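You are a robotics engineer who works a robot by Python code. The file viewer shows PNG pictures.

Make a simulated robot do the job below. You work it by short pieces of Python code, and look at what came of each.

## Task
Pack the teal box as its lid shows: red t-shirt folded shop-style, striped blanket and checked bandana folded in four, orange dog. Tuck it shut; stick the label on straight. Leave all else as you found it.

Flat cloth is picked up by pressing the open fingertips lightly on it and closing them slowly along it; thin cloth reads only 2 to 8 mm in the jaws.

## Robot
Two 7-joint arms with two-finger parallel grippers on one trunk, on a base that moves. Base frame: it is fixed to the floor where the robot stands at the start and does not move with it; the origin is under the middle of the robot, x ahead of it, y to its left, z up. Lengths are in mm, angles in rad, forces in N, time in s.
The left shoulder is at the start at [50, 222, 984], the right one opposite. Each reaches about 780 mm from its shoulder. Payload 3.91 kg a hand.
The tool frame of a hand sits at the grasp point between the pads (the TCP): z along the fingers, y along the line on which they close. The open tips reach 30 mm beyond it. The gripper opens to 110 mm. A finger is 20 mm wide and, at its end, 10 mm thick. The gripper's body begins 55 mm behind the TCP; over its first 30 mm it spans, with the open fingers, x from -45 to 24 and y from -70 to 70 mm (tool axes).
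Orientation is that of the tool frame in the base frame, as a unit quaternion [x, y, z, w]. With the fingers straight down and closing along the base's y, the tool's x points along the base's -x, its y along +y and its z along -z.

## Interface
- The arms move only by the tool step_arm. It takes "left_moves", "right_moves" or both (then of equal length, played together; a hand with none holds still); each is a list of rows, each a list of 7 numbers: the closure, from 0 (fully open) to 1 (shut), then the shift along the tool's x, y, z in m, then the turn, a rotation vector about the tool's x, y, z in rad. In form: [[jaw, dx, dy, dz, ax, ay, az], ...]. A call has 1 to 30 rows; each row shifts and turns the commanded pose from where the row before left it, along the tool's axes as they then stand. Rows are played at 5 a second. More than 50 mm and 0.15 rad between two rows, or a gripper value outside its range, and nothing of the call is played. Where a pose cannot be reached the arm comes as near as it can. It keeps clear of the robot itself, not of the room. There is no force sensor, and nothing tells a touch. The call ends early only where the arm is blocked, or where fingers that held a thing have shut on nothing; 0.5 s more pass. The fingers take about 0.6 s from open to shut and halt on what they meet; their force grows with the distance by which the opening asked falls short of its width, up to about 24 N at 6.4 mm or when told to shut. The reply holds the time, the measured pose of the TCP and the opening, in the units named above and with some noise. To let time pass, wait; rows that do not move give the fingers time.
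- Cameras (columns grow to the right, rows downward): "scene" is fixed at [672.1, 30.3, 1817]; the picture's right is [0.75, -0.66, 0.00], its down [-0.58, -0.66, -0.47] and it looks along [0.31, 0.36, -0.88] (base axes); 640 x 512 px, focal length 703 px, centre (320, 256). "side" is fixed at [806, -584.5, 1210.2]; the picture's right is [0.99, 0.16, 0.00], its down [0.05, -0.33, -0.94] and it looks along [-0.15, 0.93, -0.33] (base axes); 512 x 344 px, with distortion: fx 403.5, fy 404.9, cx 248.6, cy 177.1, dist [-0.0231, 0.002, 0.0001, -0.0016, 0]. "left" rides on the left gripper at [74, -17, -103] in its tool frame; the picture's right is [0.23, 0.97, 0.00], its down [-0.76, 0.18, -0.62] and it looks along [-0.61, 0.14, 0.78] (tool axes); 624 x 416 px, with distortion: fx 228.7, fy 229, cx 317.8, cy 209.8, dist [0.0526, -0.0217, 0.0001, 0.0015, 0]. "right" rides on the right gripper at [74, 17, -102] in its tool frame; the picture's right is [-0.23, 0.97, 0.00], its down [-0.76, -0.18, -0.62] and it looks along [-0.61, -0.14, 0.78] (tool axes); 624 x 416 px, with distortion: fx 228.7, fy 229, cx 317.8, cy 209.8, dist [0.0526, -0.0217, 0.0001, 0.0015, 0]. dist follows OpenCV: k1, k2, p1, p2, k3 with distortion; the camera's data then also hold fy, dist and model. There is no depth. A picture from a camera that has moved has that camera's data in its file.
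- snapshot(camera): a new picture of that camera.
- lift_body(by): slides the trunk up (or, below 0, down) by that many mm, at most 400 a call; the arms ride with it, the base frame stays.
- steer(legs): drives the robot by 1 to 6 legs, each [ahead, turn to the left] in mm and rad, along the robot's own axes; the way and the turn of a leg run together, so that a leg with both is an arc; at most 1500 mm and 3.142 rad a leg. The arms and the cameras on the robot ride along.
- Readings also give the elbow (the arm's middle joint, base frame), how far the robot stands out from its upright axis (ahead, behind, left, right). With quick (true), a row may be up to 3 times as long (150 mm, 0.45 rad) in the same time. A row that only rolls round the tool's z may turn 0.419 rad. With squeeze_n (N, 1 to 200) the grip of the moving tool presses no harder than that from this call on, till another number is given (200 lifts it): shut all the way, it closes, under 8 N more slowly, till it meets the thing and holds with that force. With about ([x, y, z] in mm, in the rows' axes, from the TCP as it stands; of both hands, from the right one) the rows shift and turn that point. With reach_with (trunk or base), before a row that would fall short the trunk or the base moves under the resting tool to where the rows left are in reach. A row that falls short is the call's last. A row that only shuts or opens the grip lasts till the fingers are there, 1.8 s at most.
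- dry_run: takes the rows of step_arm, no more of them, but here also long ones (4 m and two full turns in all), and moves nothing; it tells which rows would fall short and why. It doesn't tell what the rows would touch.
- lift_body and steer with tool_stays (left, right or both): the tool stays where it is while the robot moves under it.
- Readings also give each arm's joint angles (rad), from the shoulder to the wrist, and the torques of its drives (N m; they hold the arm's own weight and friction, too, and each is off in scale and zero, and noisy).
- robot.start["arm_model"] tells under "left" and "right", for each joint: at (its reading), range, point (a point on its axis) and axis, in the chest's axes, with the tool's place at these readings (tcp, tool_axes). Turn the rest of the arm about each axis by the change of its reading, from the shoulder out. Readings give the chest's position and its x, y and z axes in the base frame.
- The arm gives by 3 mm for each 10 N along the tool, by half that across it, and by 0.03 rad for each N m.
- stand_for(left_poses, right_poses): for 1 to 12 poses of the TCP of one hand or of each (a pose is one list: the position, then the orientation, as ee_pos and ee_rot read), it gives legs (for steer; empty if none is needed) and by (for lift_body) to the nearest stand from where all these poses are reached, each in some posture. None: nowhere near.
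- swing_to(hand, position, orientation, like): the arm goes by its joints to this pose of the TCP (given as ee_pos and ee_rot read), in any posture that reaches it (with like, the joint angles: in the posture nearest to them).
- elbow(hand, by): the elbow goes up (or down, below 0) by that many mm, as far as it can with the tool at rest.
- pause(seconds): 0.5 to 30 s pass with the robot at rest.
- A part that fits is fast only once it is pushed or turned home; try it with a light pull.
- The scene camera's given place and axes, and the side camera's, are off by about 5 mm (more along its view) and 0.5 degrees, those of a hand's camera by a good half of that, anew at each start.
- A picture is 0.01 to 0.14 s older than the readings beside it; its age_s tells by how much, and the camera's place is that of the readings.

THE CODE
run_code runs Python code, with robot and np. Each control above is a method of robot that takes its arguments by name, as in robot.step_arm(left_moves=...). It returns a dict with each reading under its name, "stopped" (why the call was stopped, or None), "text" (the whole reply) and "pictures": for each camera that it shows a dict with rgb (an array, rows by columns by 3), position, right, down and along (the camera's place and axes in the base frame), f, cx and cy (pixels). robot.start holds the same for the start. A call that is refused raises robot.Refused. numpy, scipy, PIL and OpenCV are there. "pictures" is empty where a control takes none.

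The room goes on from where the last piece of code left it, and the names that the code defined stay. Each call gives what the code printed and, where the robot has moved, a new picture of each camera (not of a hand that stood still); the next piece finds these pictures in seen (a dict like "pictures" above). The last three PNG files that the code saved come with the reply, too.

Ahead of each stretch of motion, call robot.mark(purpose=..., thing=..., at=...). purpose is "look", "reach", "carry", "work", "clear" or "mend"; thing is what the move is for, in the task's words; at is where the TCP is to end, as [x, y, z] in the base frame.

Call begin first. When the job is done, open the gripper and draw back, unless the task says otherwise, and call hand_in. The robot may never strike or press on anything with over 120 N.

Request:
begin()

```text
The code runs in /workdir/runs/start0.
t: 0.0
left_ee_pos: [413.7, 372.6, 861.8]
left_ee_rot: [-0.001, 1.0, 0.001, 0.0]
left_grip_width: 109.9
left_joint angles: [-0.539, 2.126, 0.435, 1.782, 2.005, -1.318, 0.422]
left_joint torques: [10.09, 5.03, 6.79, -2.18, -0.02, -0.2, -0.08]
left_elbow: [150.0, 471.0, 1116.0]
right_ee_pos: [341.0, 2.6, 866.6]
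right_ee_rot: [0.0, 1.0, 0.001, -0.001]
right_grip_width: 109.9
right_joint angles: [1.677, 0.274, -1.433, 1.894, -1.419, 1.695, -1.506]
right_joint torques: [17.26, 0.3, 6.36, -0.52, 0.11, -0.09, -0.09]
right_elbow: [340.0, -284.0, 1018.0]
trunk travel left (down, up): [-226.0, 256.0]
robot x, y, heading: [-0.3, 0.7, 0.001]
stands out: [460.0, 290.0, 540.0, 340.0]
chest position: [0.0, -0.0, 984.2]
chest axes: [[1.0, 0.0, 0.0], [0.0, 1.0, 0.0], [0.0, 0.0, 1.0]]
at 0 s; pictures: scene, right, left, side
```

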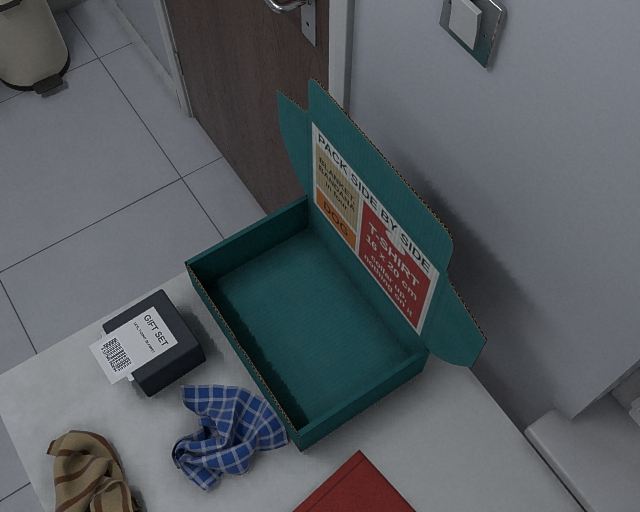

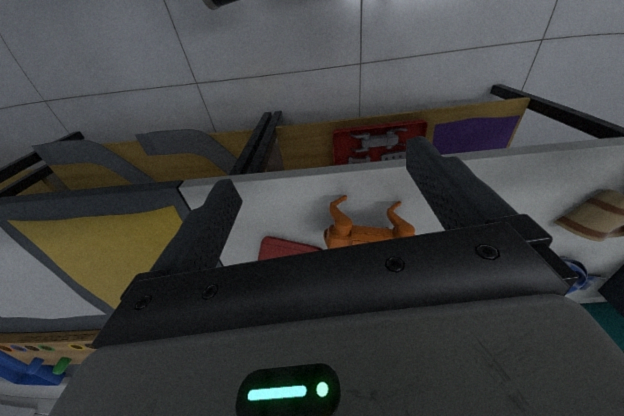

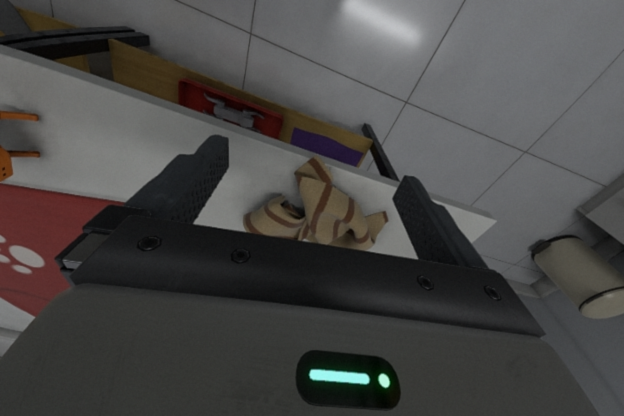

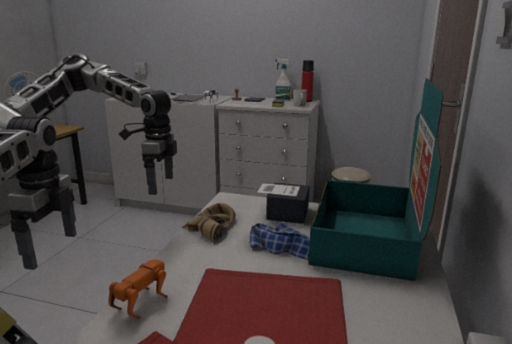

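```python
import numpy as np, cv2, json
from PIL import Image
print(robot.start.keys())
for k,v in robot.start.items():
    if k not in ('pictures','text'): print(k, v)
P=robot.start['pictures']
for k,v in P.items():
    print(k,{a:(b if a!='rgb' else b.shape) for a,b in v.items()})
def save(im,name,scale=2,crop=None):
    if crop is not None:
        x0,y0,x1,y1=crop; im=im[y0:y1,x0:x1]
    im=cv2.resize(im,None,fx=scale,fy=scale,interpolation=cv2.INTER_CUBIC)
    Image.fromarray(im).save(name)
def gam(im,g=0.6):
    return (255*(im/255.)**g).astype(np.uint8)
save(gam(P['scene']['rgb']),'a.png',2)
save(gam(P['side']['rgb']),'b.png',3)
save(gam(P['scene']['rgb']),'c.png',5,(270,70,500,370))
```

```text
dict_keys(['stopped', 'text', 't', 'left_ee_pos', 'left_ee_rot', 'left_grip_width', 'left_joint angles', 'left_joint torques', 'left_elbow', 'right_ee_pos', 'right_ee_rot', 'right_grip_width', 'right_joint angles', 'right_joint torques', 'right_elbow', 'trunk travel left (down, up)', 'robot x, y, heading', 'stands out', 'chest position', 'chest axes', 'pictures', 'arm_model'])
stopped None
t 0.0
left_ee_pos [413.7, 372.6, 861.8]
left_ee_rot [-0.001, 1.0, 0.001, 0.0]
left_grip_width 109.9
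left_joint angles [-0.539, 2.126, 0.435, 1.782, 2.005, -1.318, 0.422]
left_joint torques [10.09, 5.03, 6.79, -2.18, -0.02, -0.2, -0.08]
left_elbow [150.0, 471.0, 1116.0]
right_ee_pos [341.0, 2.6, 866.6]
right_ee_rot [0.0, 1.0, 0.001, -0.001]
right_grip_width 109.9
right_joint angles [1.677, 0.274, -1.433, 1.894, -1.419, 1.695, -1.506]
right_joint torques [17.26, 0.3, 6.36, -0.52, 0.11, -0.09, -0.09]
right_elbow [340.0, -284.0, 1018.0]
trunk travel left (down, up) [-226.0, 256.0]
robot x, y, heading [-0.3, 0.7, 0.001]
stands out [460.0, 290.0, 540.0, 340.0]
chest position [0.0, -0.0, 984.2]
chest axes [[1.0, 0.0, 0.0], [0.0, 1.0, 0.0], [0.0, 0.0, 1.0]]
arm_model {'left': {'at': [-0.53931, 2.12616, 0.43494, 1.78233, 2.00608, -1.3186, 0.42237], 'range': [[-1.15192, 2.96706], [-0.40143, 2.56563], [-2.56563, 2.56563], [0.03491, 2.51327], [-2.86234, 2.86234], [-2.00713, 2.00713], [-3.00197, 3.00197]], 'point': [[50.0, 157.8, 0.0], [50.0, 222.2, 0.0], [74.2, 298.1, 40.4], [149.8, 470.7, 131.5], [240.6, 449.9, 116.6], [413.7, 372.4, 67.7], [413.7, 372.4, 12.7]], 'axis': [[0.0, -1.0, 0.0], [0.8581, 0.0, -0.5135], [-0.2708, -0.8497, -0.4525], [-0.0341, 0.4782, -0.8776], [-0.8837, 0.3957, 0.25], [-0.4089, -0.9126, -0.0009], [0.0, -0.001, 1.0]], 'slides': [False, False, False, False, False, False, False], 'tcp': [413.7, 372.6, -122.3], 'tool_axes': [[-1.0, -0.0011, 0.0], [-0.0011, 1.0, 0.001], [0.0, 0.001, -1.0]]}, 'right': {'at': [1.67656, 0.27454, -1.43257, 1.89316, -1.41913, 1.69402, -1.50604], 'range': [[-1.15192, 2.96706], [-0.40143, 2.56563], [-2.56563, 2.56563], [0.03491, 2.51327], [-2.86234, 2.86234], [-2.00713, 2.00713], [-3.00197, 3.00197]], 'point': [[50.0, -157.8, 0.0], [50.0, -222.2, 0.0], [135.5, -246.4, 9.1], [339.9, -283.8, 33.5], [353.8, -191.7, 48.0], [341.3, 2.2,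 72.4], [341.2, 2.3, 17.4]], 'axis': [[0.0, -1.0, 0.0], [0.1055, 0.0, -0.9944], [0.9572, -0.271, 0.1016], [-0.1417, -0.1326, 0.981], [-0.0638, 0.9902, 0.1246], [-0.9979, -0.0644, 0.0012], [-0.0014, 0.0017, -1.0]], 'slides': [False, False, False, False, False, False, False], 'tcp': [341.0, 2.6, -117.6], 'tool_axes': [[-1.0, 0.0003, 0.0014], [0.0003, 1.0, 0.0017], [-0.0014, 0.0017, -1.0]]}}
scene {'position': array([ 672.1,   30.3, 1817. ]), 'right': array([ 0.752 , -0.6591,  0.    ]), 'down': array([-0.5802, -0.662 , -0.4745]), 'along': array([ 0.3127,  0.3568, -0.8803]), 'f': 703.4, 'cx': 320.0, 'cy': 256.0, 'age_s': 0.108, 'rgb': (512, 640, 3)}
right {'position': array([267.6,  18.8, 969.9]), 'right': array([2.262e-01, 9.741e-01, 6.000e-04]), 'down': array([ 0.7625, -0.1774,  0.6223]), 'along': array([ 0.6062, -0.1403, -0.7828]), 'f': 228.7, 'cx': 317.8, 'cy': 209.8, 'fy': 229.0, 'dist': array([ 0.0526, -0.0217,  0.0001,  0.0015,  0.    ]), 'model': 'radial', 'age_s': 0.048, 'rgb': (416, 624, 3)}
left {'position': array([340.8, 355.7, 964.3]), 'right': array([-0.2296,  0.9733, -0.    ]), 'down': array([0.7609, 0.1796, 0.6235]), 'along': array([ 0.6069,  0.1431, -0.7818]), 'f': 228.7, 'cx': 317.8, 'cy': 209.8, 'fy': 229.0, 'dist': array([ 0.0526, -0.0217,  0.0001,  0.0015,  0.    ]), 'model': 'radial', 'age_s': 0.034, 'rgb': (416, 624, 3)}
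side {'position': array([ 806. , -584.5, 1210.2]), 'right': array([0.9866, 0.1632, 0.    ]), 'down': array([ 0.0542, -0.3278, -0.9432]), 'along': array([-0.1539,  0.9305, -0.3323]), 'f': 403.5, 'cx': 248.6, 'cy': 177.1, 'fy': 404.9, 'dist': array([-0.0231,  0.002 ,  0.0001, -0.0016,  0.    ]), 'model': 'radial', 'age_s': 0.067, 'rgb': (344, 512, 3)}
at 0 s; pictures: a.png, b.png, c.png
```

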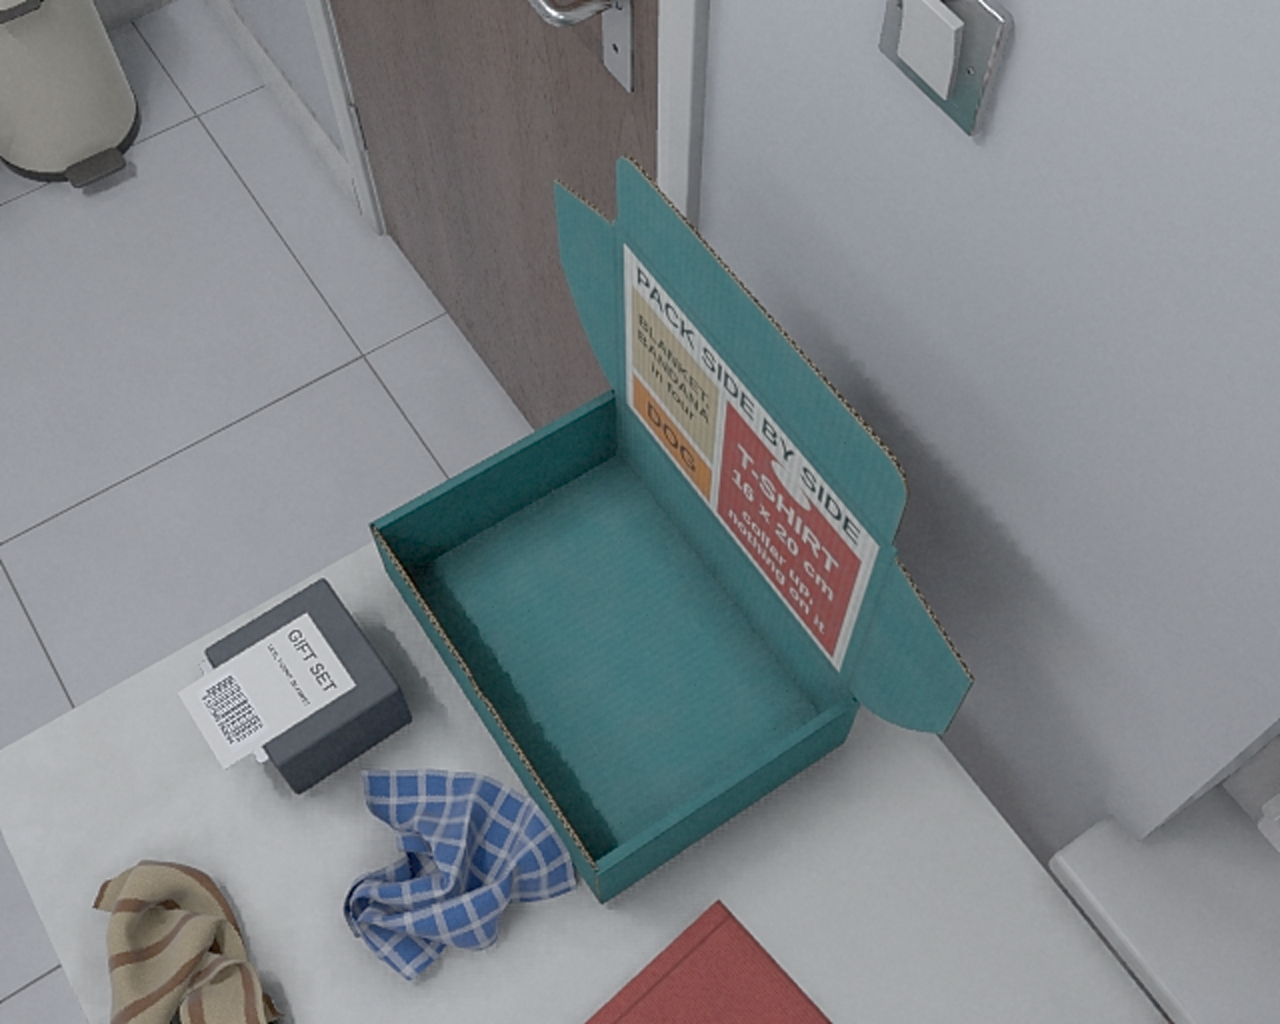

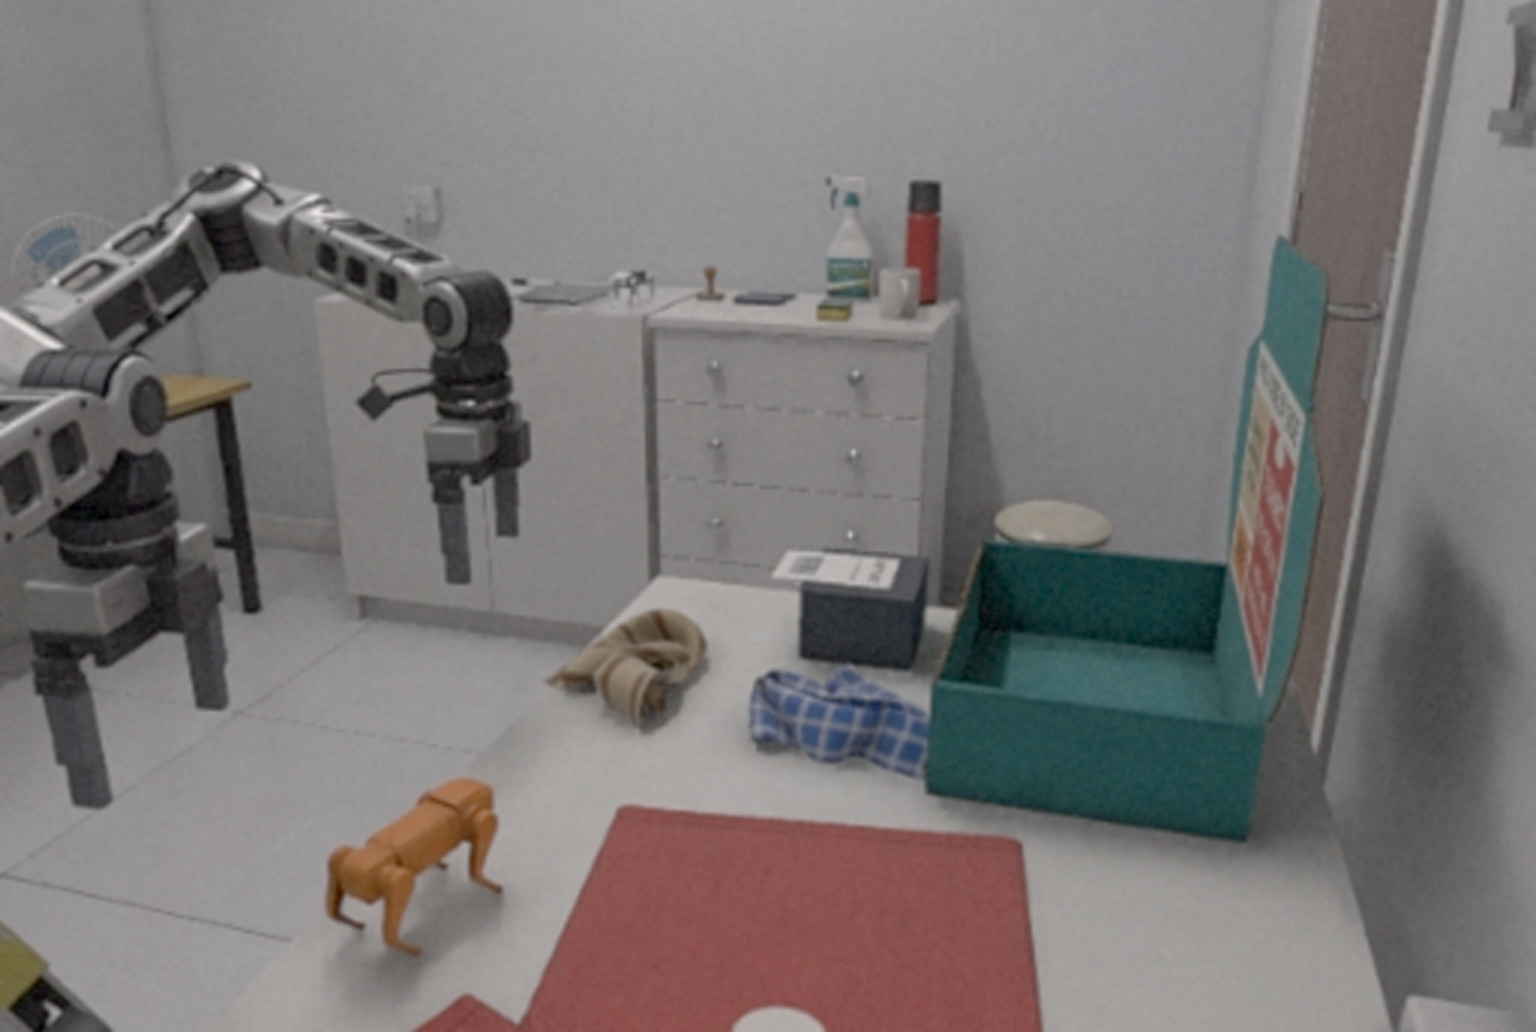

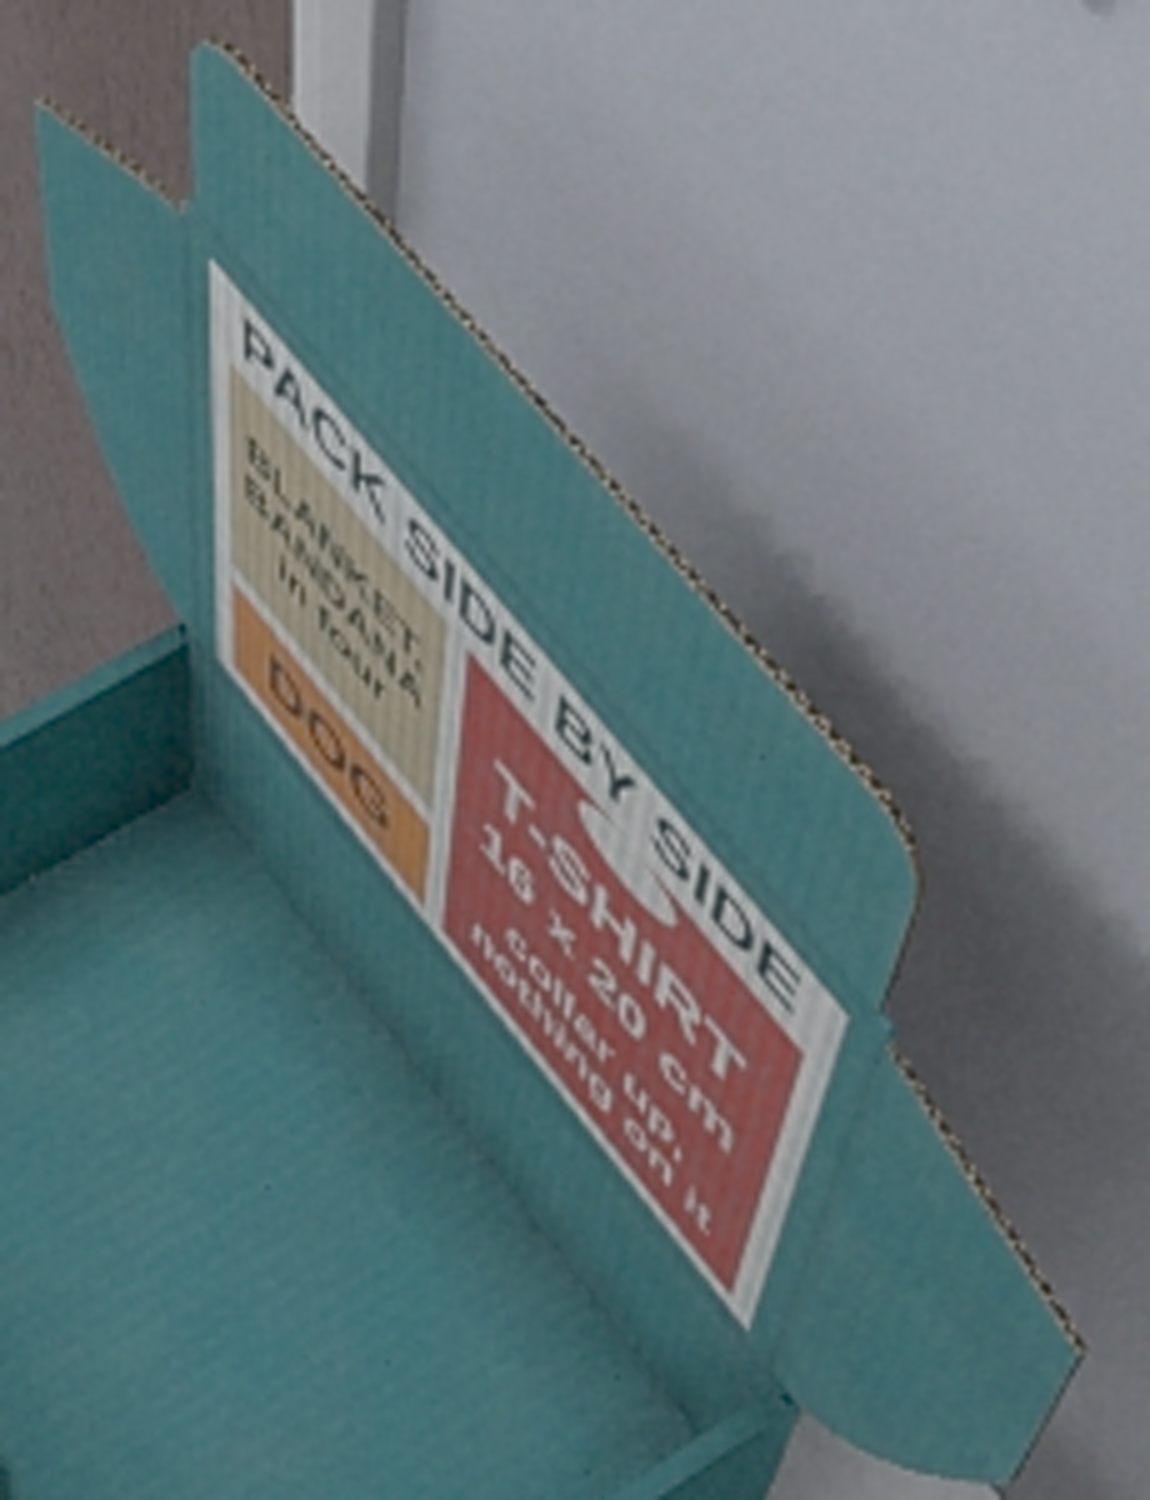

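```python
from scipy.spatial.transform import Rotation as Rot
def K_of(c):
    return np.array([[c['f'],0,c['cx']],[0,c.get('fy',c['f']),c['cy']],[0,0,1.]]), np.array(c.get('dist',np.zeros(5)),float)
def Rm(c):
    R=np.array([c['right'],c['down'],c['along']],float)
    u,s,vt=np.linalg.svd(R); return u@vt
def ray(c,uv):
    K,d=K_of(c)
    p=cv2.undistortPointsIter(np.array([[uv]],float),K,d,None,None,(3,50,1e-9))[0,0]
    v=Rm(c).T@np.array([p[0],p[1],1.]); return np.array(c['position'],float), v/np.linalg.norm(v)
def proj(c,X):
    K,d=K_of(c); X=np.atleast_2d(np.array(X,float))
    Y=(X-c['position'])@Rm(c).T
    x=Y[:,0]/Y[:,2]; y=Y[:,1]/Y[:,2]; r2=x*x+y*y
    k=1+d[0]*r2+d[1]*r2*r2
    xd=x*k+2*d[2]*x*y+d[3]*(r2+2*x*x); yd=y*k+d[2]*(r2+2*y*y)+2*d[3]*x*y
    out=np.stack([K[0,0]*xd+K[0,2],K[1,1]*yd+K[1,2]],1)
    out[(Y[:,2]<=1)|(r2>3.3)]=-1000
    return out
def onz(c,uv,z):
    o,v=ray(c,uv); return o+v*(z-o[2])/v[2]
def tri(*obs):
    A=np.zeros((3,3));b=np.zeros(3);rs=[]
    for c,uv in obs:
        o,v=ray(c,uv);M=np.eye(3)-np.outer(v,v);A+=M;b+=M@o;rs.append((o,M))
    X=np.linalg.solve(A,b)
    return np.round(X,1),[round(float(np.linalg.norm(M@(X-o))),1) for o,M in rs]
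np.set_printoptions(suppress=True,precision=1)
sc,sd,cl,cr=P['scene'],P['side'],P['left'],P['right']
def T2(a,b): return tri((sc,(np.array(a)+.5)/2-.5),(sd,(np.array(b)+.5)/3-.5))
print('box front right bottom',T2((603,902),(928,792)))
print('box front right top',T2((598,870),(935,682)))
print('box front left top',T2((371,526),(985,543)))
print('box back left top',T2((614,392),(1228,563)))
print('box back right top',T2((858,703),(1262,724)))
print('box back right bottom',T2((845,740),(1247,838)))
print('shirt corner',T2((719,900),(1020,839)))
print('block top fr',T2((266,752),(801,584)))
print('block bottom fr',T2((298,793),(802,655)))
print('block bottom br',T2((411,720),(912,667)))
print('flap left top',T2((624,157),(1281,236)))
print('label corner',T2((224,768),(773,577)),T2((355,686),(893,587)),T2((305,613),(900,560)),T2((178,692),(790,551)))
save(gam(cl['rgb']),'a.png',2.5)
save(gam(cr['rgb']),'b.png',2.5)
```

```text
box front right bottom (array([813.7, 238.5, 713.7]), [2.4, 2.4])
box front right top (array([813.9, 240.7, 806.2]), [2.1, 2.1])
box front left top (array([857.8, 579.2, 797.7]), [2.1, 2.1])
box back left top (array([1086.9,  543.6,  804.6]), [4.8, 4.8])
box back right top (array([1041.6,  206.9,  809.2]), [4.2, 4.2])
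box back right bottom (array([1044.5,  207.4,  717.3]), [4.5, 4.5])
shirt corner (array([881. , 179.9, 717.2]), [3.0, 3.0])
block top fr (array([684.5, 482.4, 780.5]), [2.5, 2.5])
block bottom fr (array([686.9, 466.1, 713.9]), [1.0, 1.0])
block bottom br (array([792.2, 455.6, 714.4]), [1.1, 1.1])
flap left top (array([1087.7,  525.4, 1108.6]), [3.6, 3.6])
label corner (array([654.6, 492.6, 781.6]), [1.1, 1.1]) (array([769.5, 480.4, 783.6]), [0.1, 0.1]) (array([774.3, 558.4, 782.1]), [1.9, 1.9]) (array([661.4, 568.6, 781. ]), [1.3, 1.3])
at 0 s; pictures: a.png, b.png
```

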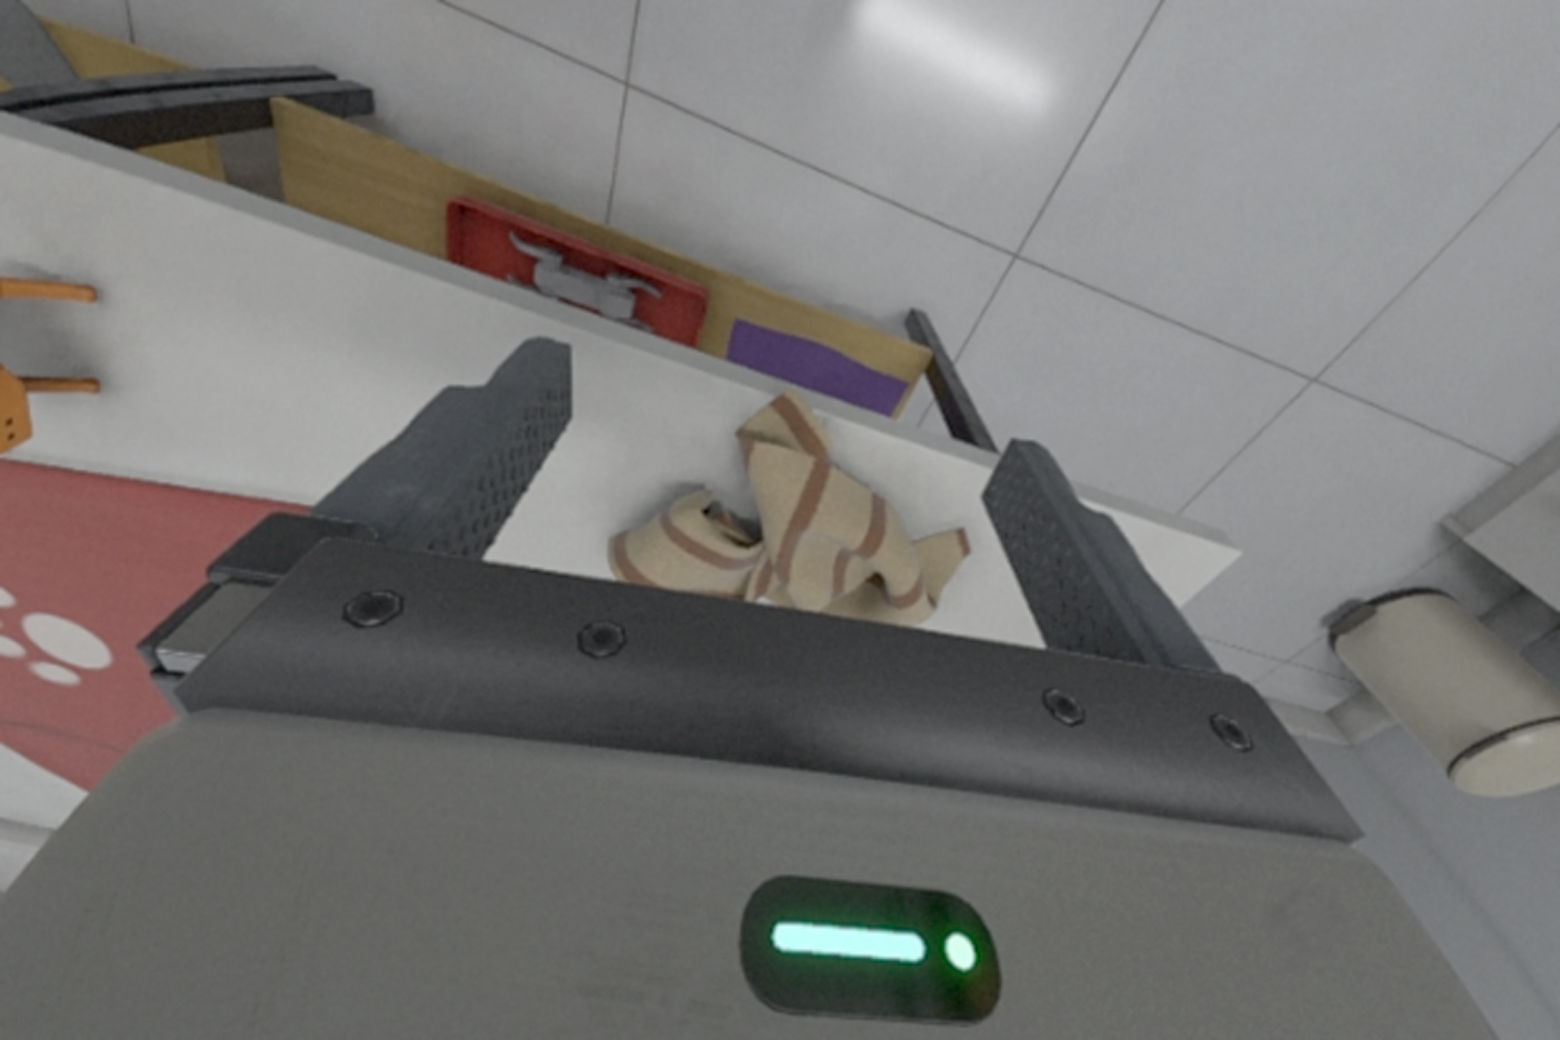

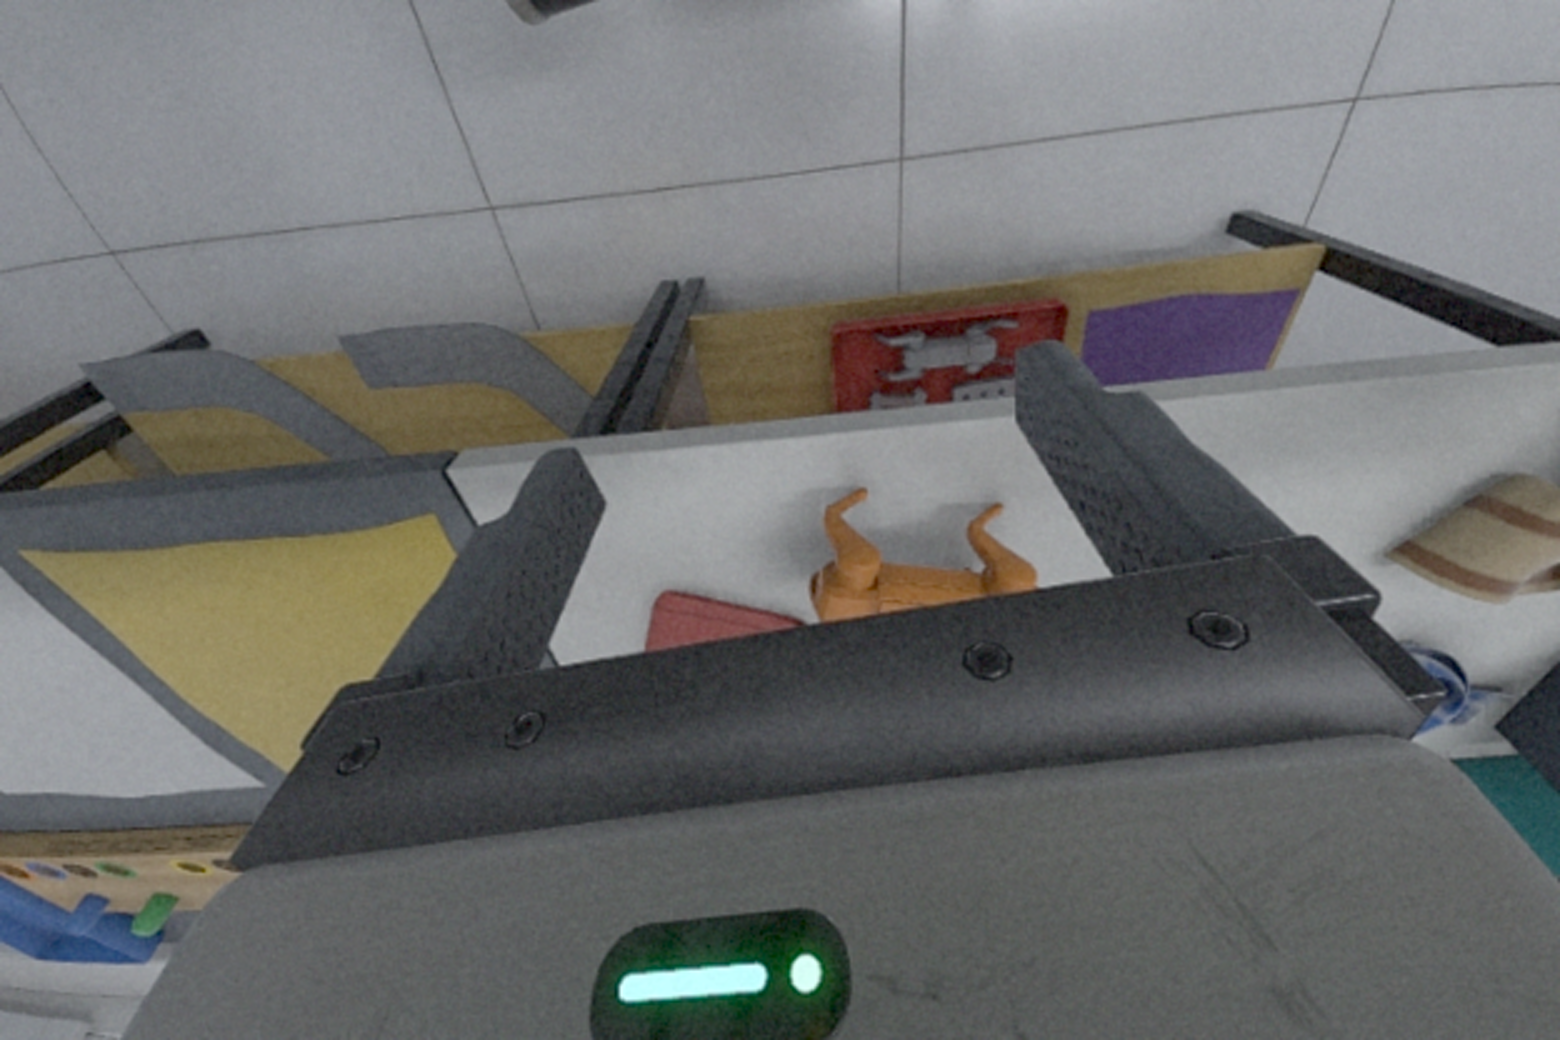

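```python
ZT=714.
def ortho(c,z=ZT,xr=(350,1150),yr=(-400,700),s=1.0,g=0.7,grid=50):
    # picture: up = +x, left = +y
    xs=np.arange(xr[1],xr[0],-1/s); ys=np.arange(yr[1],yr[0],-1/s)
    X,Y=np.meshgrid(xs,ys,indexing='ij')
    uv=proj(c,np.stack([X.ravel(),Y.ravel(),np.full(X.size,z)],1)).astype(np.float32)
    im=cv2.remap(gam(c['rgb'],g),uv[:,0].reshape(X.shape),uv[:,1].reshape(X.shape),cv2.INTER_CUBIC)
    if grid:
        ov=im.copy()
        for x in range(int(np.ceil(xr[0]/grid))*grid,int(xr[1])+1,grid):
            r=int(round((xr[1]-x)*s)); cv2.line(ov,(0,r),(im.shape[1],r),(255,255,0),1)
        for y in range(int(np.ceil(yr[0]/grid))*grid,int(yr[1])+1,grid):
            q=int(round((yr[1]-y)*s)); cv2.line(ov,(q,0),(q,im.shape[0]),(255,255,0),1)
        im=cv2.addWeighted(ov,0.3,im,0.7,0)
        for x in range(int(np.ceil(xr[0]/grid))*grid,int(xr[1])+1,grid):
            r=int(round((xr[1]-x)*s)); cv2.putText(im,str(x),(2,r-2),0,0.45,(0,255,255),1)
        for y in range(int(np.ceil(yr[0]/grid))*grid,int(yr[1])+1,grid):
            q=int(round((yr[1]-y)*s)); cv2.putText(im,str(y),(q+2,12),0,0.45,(0,255,255),1)
    return im
def S(im,n): Image.fromarray(im).save(n)
S(ortho(sc,s=1.3),'a.png'); S(ortho(sd,s=1.3),'b.png'); S(np.vstack([ortho(cl,s=0.9),ortho(cr,s=0.9)]),'c.png')
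```

```text
at 0 s; pictures: a.png, b.png, c.png
```

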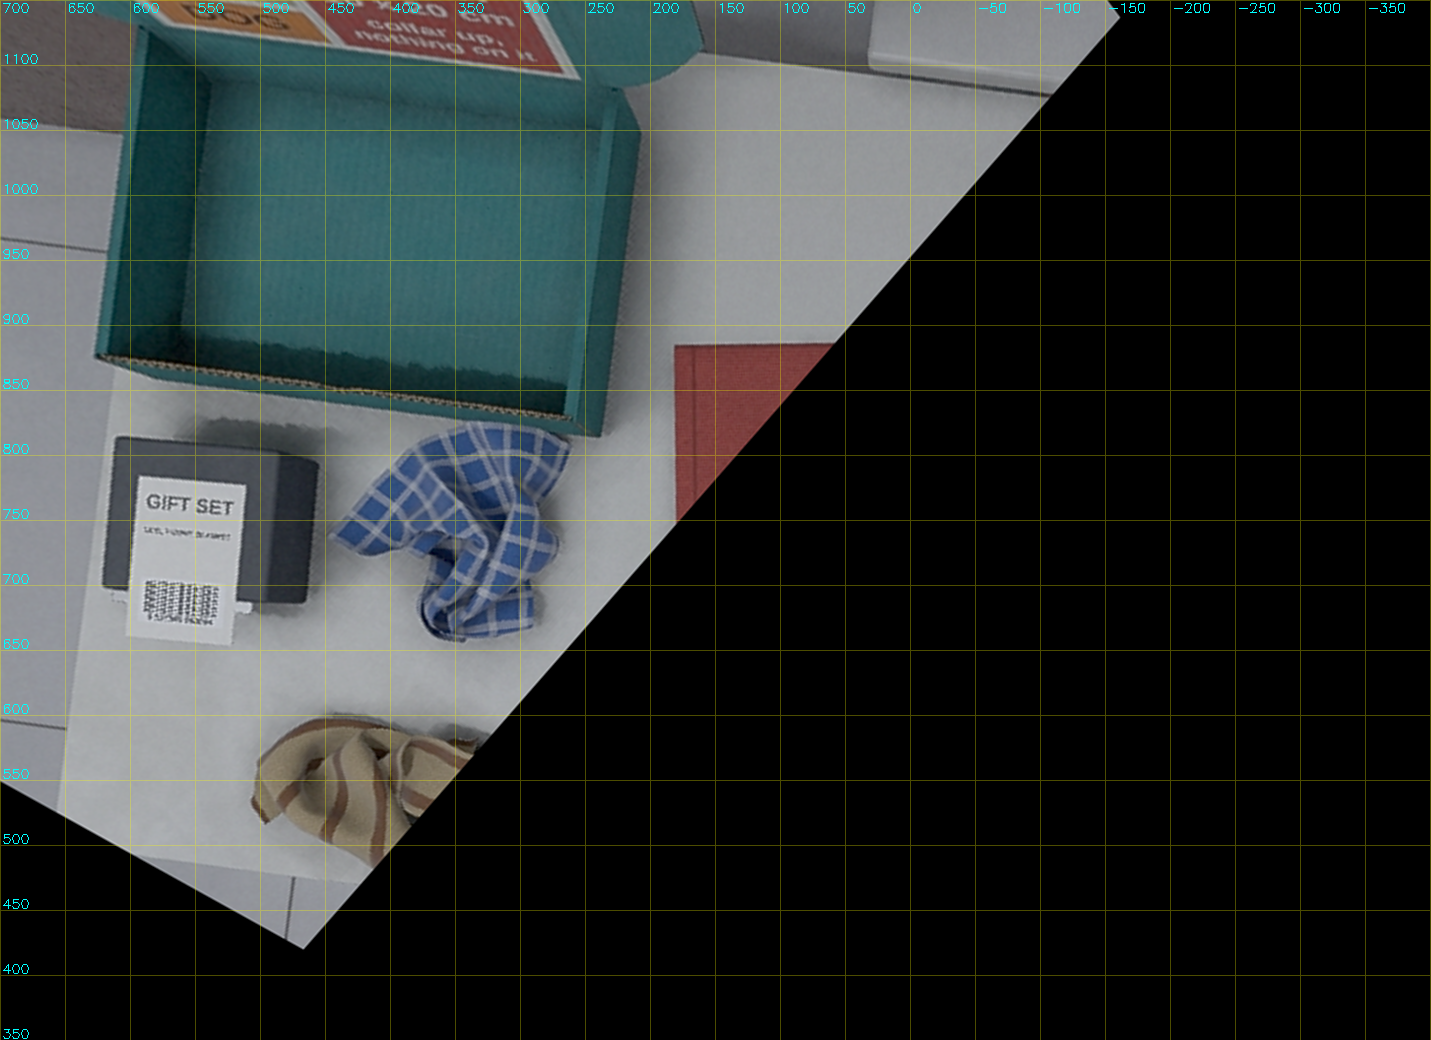

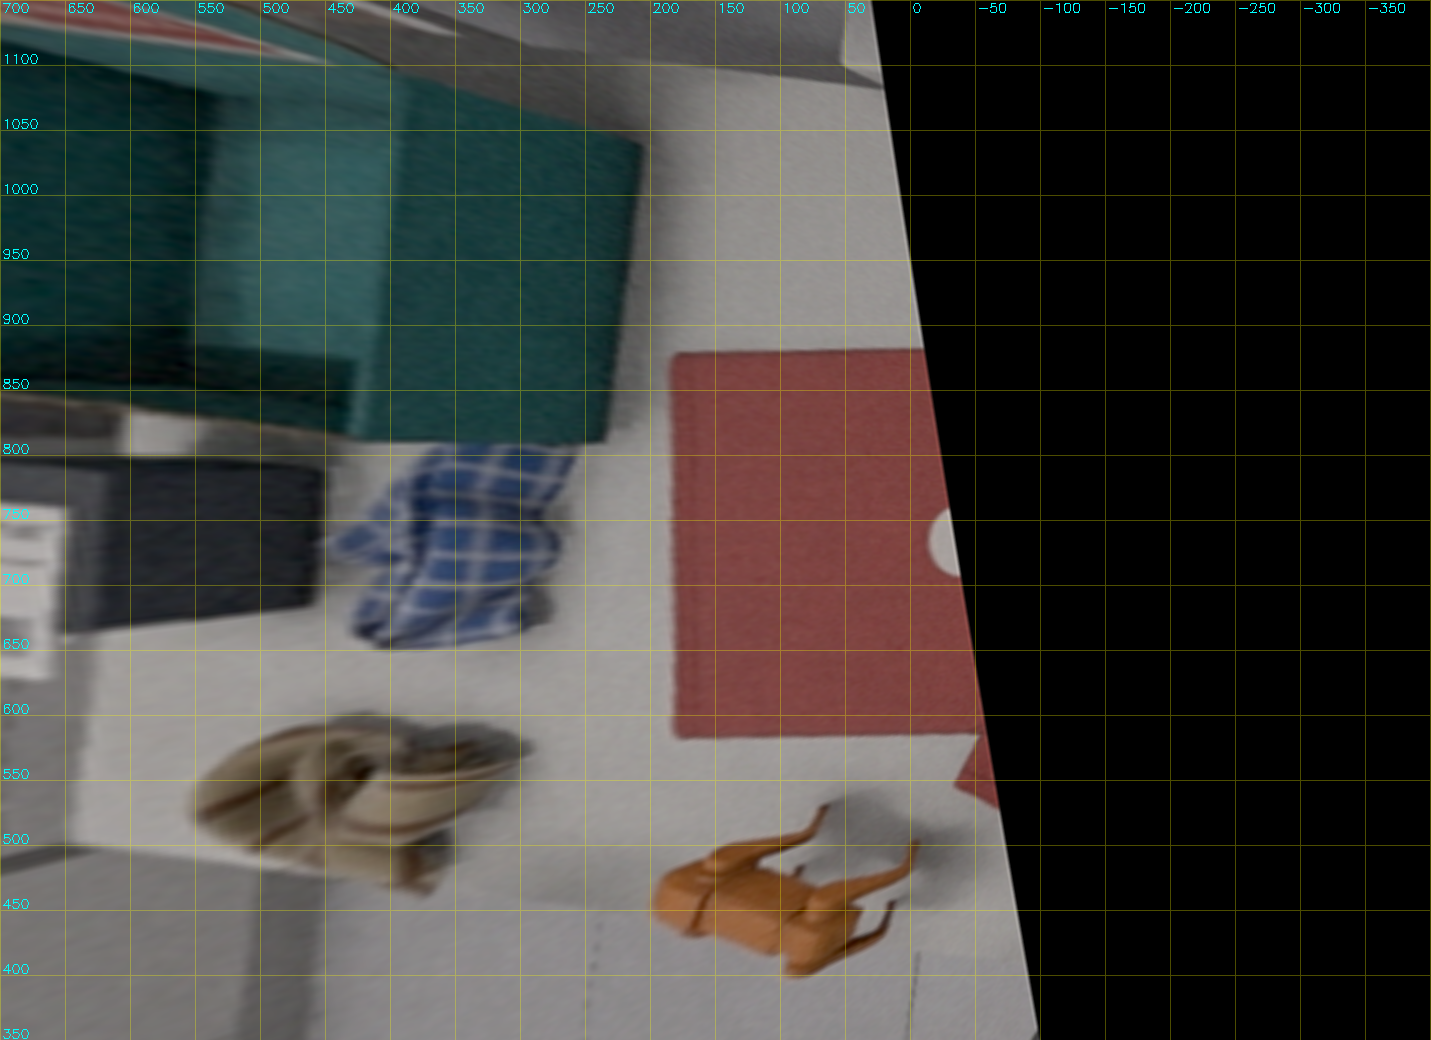

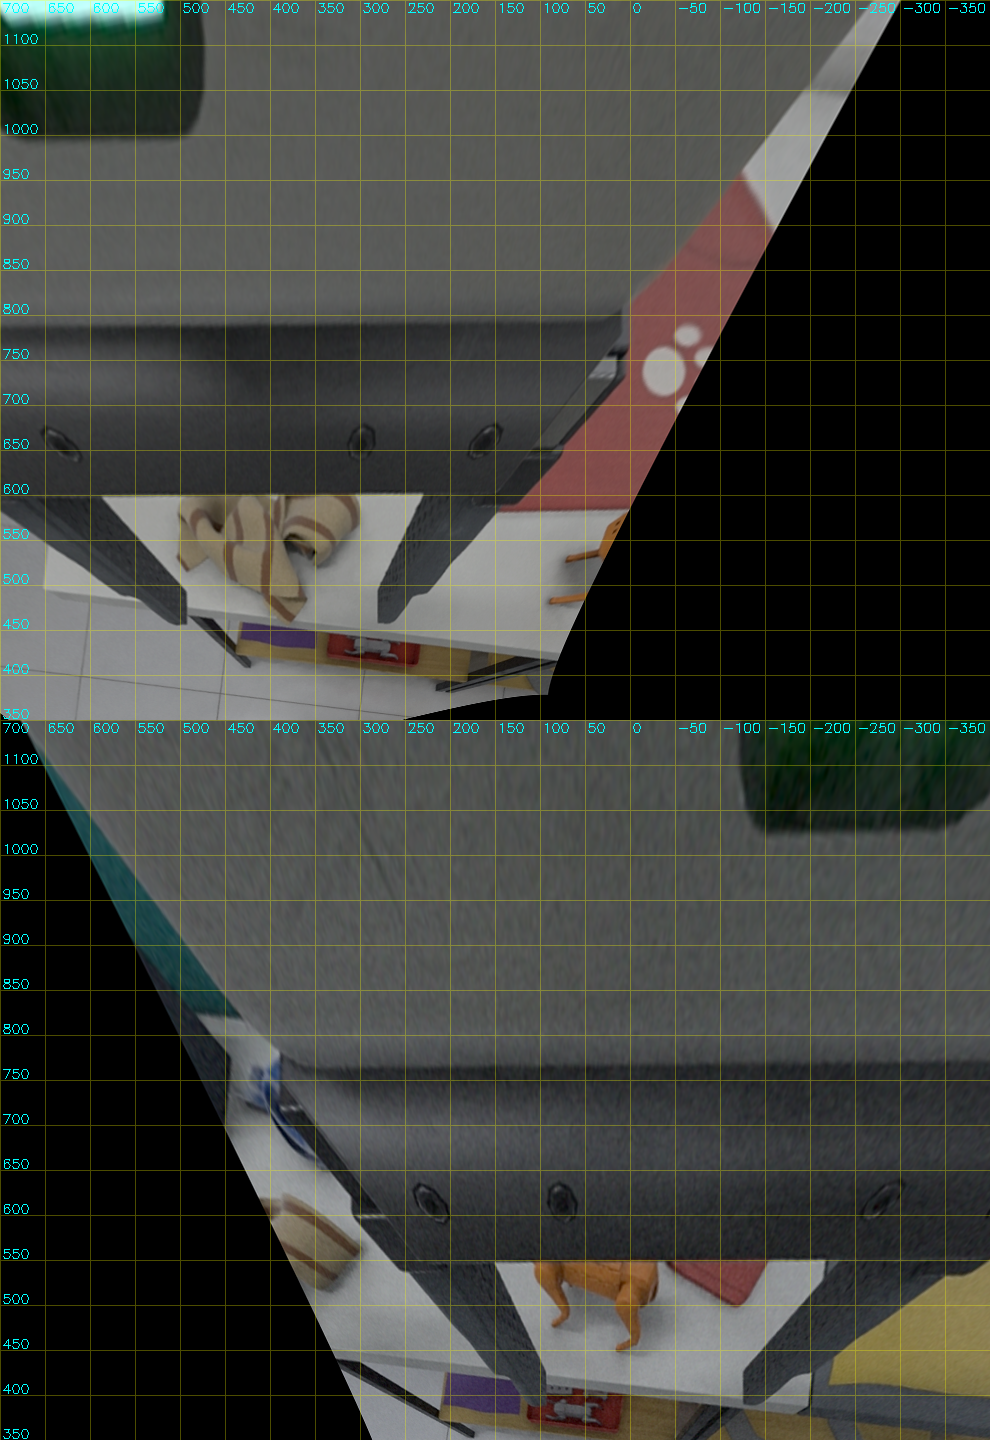

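```python
def T25(a,b): return tri((cl,(np.array(a)+.5)/2.5-.5),(cr,(np.array(b)+.5)/2.5-.5))
print('left leg foot',T25((912,312),(1232,215)))
print('shelf corner left',T25((932,348),(1324,246)))
print('shelf corner right',T25((272,98),(692,317)))
print('mid leg foot',T25((372,90),(703,280)))
print('dog foot',T25((96,293),(1000,507)))
print('blanket end',T25((610,545),(1392,555)))
for uv in [(208,0),(214,9),(236,0)]:
    print([onz(cr,uv,z) for z in (0,100,200,300)])
down=[0,1,0,0]
for p in [(600,100),(700,100),(800,100),(850,100),(900,100),(950,0),(950,400),(1000,400),(1050,400)]:
    for hand in ('left_poses','right_poses'):
        try:
            r=robot.stand_for(**{hand:[[p[0],p[1],750]+down]})
            print(p,hand,{k:v for k,v in r.items() if k in('legs','by')}, r['text'][:200].replace('\n',' | ') if 'legs' not in r else '')
        except robot.Refused as e: print(p,hand,'refused',e)
```

```text
left leg foot (array([609. , 624.6, -28.2]), [5.9, 5.9])
shelf corner left (array([594.3, 610. , 187.9]), [0.8, 0.8])
shelf corner right (array([ 497.2, -176.1,  193.4]), [5.7, 5.7])
mid leg foot (array([ 504.1, -191.1,  -20.6]), [3.4, 3.4])
dog foot (array([482.9,  87.2, 710.5]), [0.9, 0.9])
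blanket end (array([567.7, 302.7, 715.7]), [3.2, 3.2])
[array([ 138.3, -299. ,    0. ]), array([ 151.6, -266.3,  100. ]), array([ 165. , -233.5,  200. ]), array([ 178.3, -200.7,  300. ])]
[array([ 161.3, -291.4,    0. ]), array([ 172.3, -259.5,  100. ]), array([ 183.2, -227.5,  200. ]), array([ 194.2, -195.5,  300. ])]
[array([ 157.5, -214.9,    0. ]), array([ 168.9, -190.8,  100. ]), array([ 180.2, -166.7,  200. ]), array([ 191.6, -142.6,  300. ])]
(600, 100) left_poses {'legs': [[150.0, 0.0]], 'by': 0.0} 
(600, 100) right_poses {'legs': [[0.0, 0.464], [167.7, 0.0], [0.0, -0.464]], 'by': 0.0} 
(700, 100) left_poses {'legs': [[150.0, 0.0], [0.0, -0.262]], 'by': 0.0} 
(700, 100) right_poses {'legs': [[0.0, 0.588], [270.4, 0.0], [0.0, -0.588]], 'by': 0.0} 
(800, 100) left_poses {'legs': [[0.0, 0.588], [270.4, 0.0], [0.0, -1.112]], 'by': 0.0} 
(800, 100) right_poses {'legs': [[0.0, 0.588], [270.4, 0.0], [0.0, -0.065]], 'by': 0.0} 
(850, 100) left_poses {'legs': [[0.0, 0.588], [270.4, 0.0], [0.0, -1.635]], 'by': 0.0} 
(850, 100) right_poses {'legs': [[0.0, 0.785], [318.2, 0.0], [0.0, -0.262]], 'by': 0.0} 
(900, 100) left_poses {'legs': [[0.0, 0.588], [270.4, 0.0], [0.0, -1.635]], 'by': 0.0} 
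(900, 100) right_poses {'legs': [[0.0, 0.588], [270.4, 0.0], [0.0, 0.459]], 'by': 0.0} 
(950, 0) left_poses {'legs': [[0.0, 0.588], [270.4, 0.0], [0.0, -2.159]], 'by': 0.0} 
(950, 0) right_poses {'legs': [[0.0, 0.588], [270.4, 0.0], [0.0, 0.459]], 'by': 0.0} 
(950, 400) left_poses {'legs': [[0.0, 0.927], [375.0, 0.0], [0.0, -1.974]], 'by': 0.0} 
(950, 400) right_poses {'legs': [[0.0, 1.019], [1144.8, 0.0], [0.0, -1.019]], 'by': 0.0} 
(1000, 400) left_poses {'legs': [[0.0, 0.829], [1220.9, 0.0], [0.0, -2.4]], 'by': 0.0} 
(1000, 400) right_poses {'legs': [[0.0, 0.965], [1185.9, 0.0], [0.0, -0.965]], 'by': 0.0} 
(1050, 400) left_poses {'legs': [[0.0, 0.829], [1220.9, 0.0], [0.0, -2.4]], 'by': 0.0} 
(1050, 400) right_poses {'legs': [[0.0, 0.829], [1220.9, 0.0], [0.0, -0.829]], 'by': 0.0}
at 0 s; pictures: scene, side
```

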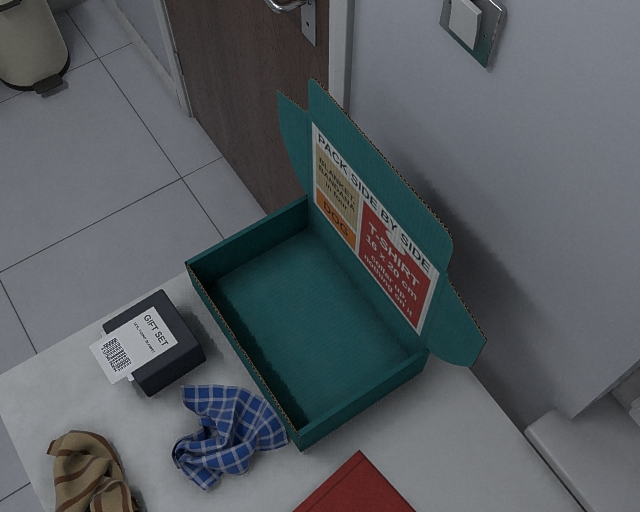

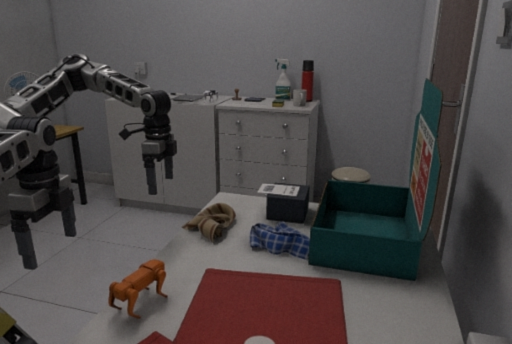

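```python
A_W=0.129
UW=np.array([np.cos(A_W),-np.sin(A_W),0]); VW=np.array([np.sin(A_W),np.cos(A_W),0]); EZ=np.array([0,0,1.])
def W(u,v,z): return u*UW+v*VW+z*EZ
def toW(p): p=np.array(p,float); return np.array([p@UW,p@VW,p[2]])
R0=Rot.from_quat([0,1,0,0])
def RZ(a): return Rot.from_rotvec([0,0,a])
def ori(yaw=0,tilt=0,tdir=0):
    # yaw (deg) about vertical from the default; then tips lean by tilt (deg) toward the heading tdir (deg)
    t=np.radians(tdir); ax=np.array([np.sin(t),-np.cos(t),0])
    return Rot.from_rotvec(ax*np.radians(tilt))*RZ(np.radians(yaw))*R0
last=robot.start
def meas(h,r=None):
    r=r or last
    return np.array(r[h+'_ee_pos'],float),Rot.from_quat(r[h+'_ee_rot'])
def rowto(p0,r0,p1,r1,j):
    return [float(j)]+[float(x) for x in r0.inv().apply(p1-p0)/1000]+[float(x) for x in (r0.inv()*r1).as_rotvec()]
def dry(h,poses):
    p,r=meas(h); rows=[]
    for p1,r1 in poses:
        p1=np.array(p1,float); rows.append(rowto(p,r,p1,r1,0.8)); p,r=p1,r1
    return robot.dry_run(**{h+'_moves':rows})
r=dry('right',[((341,0,700),ori())]+[((x,0,700),ori()) for x in range(320,100,-20)])
print(r['text'])
r=dry('right',[((341,0,650),ori(0))]+[((300,0,650),ori(90))]+[((x,0,650),ori(90)) for x in range(280,80,-20)])
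print(r['text'])
r=dry('right',[((400,-150,760),ori())]+[((x,-150,744),ori()) for x in range(560,680,10)])
print(r['text'])
print(r.keys())
```

```text
right hand would fall short: row 9, 10, 11, 12 (row 9: the arm would meet the robot's body; short by 23.0 mm and 0.0 rad; no clear posture reaches the last pose from here; it does with the base -100.0 mm ahead and 0.0 to the left; with reach_with the robot looks for a place from which the rows are in reach)
right hand would fall short: row 7, 8, 9, 10, 11, 12 (row 7: the arm would meet the robot's body; short by 21.0 mm and 0.0 rad; no clear posture reaches the last pose from here; it does with the base -100.0 mm ahead and 0.0 to the left and the trunk moved by -150.0; with reach_with the robot looks for a place from which the rows are in reach)
right hand would fall short: row 10, 11, 12, 13 (row 10: the arm is stretched; short by 10.0 mm and 0.0 rad; no clear posture reaches the last pose from here; it does with the base 100.0 mm ahead and 0.0 to the left; it does with the tool turned by [0.0, -0.524, 0.0] rad about the base axes; with reach_with the robot looks for a place from which the rows are in reach)
dict_keys(['stopped', 'text', 'right hand would fall short', 'pictures'])
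at 0 s; pictures: scene, side
```

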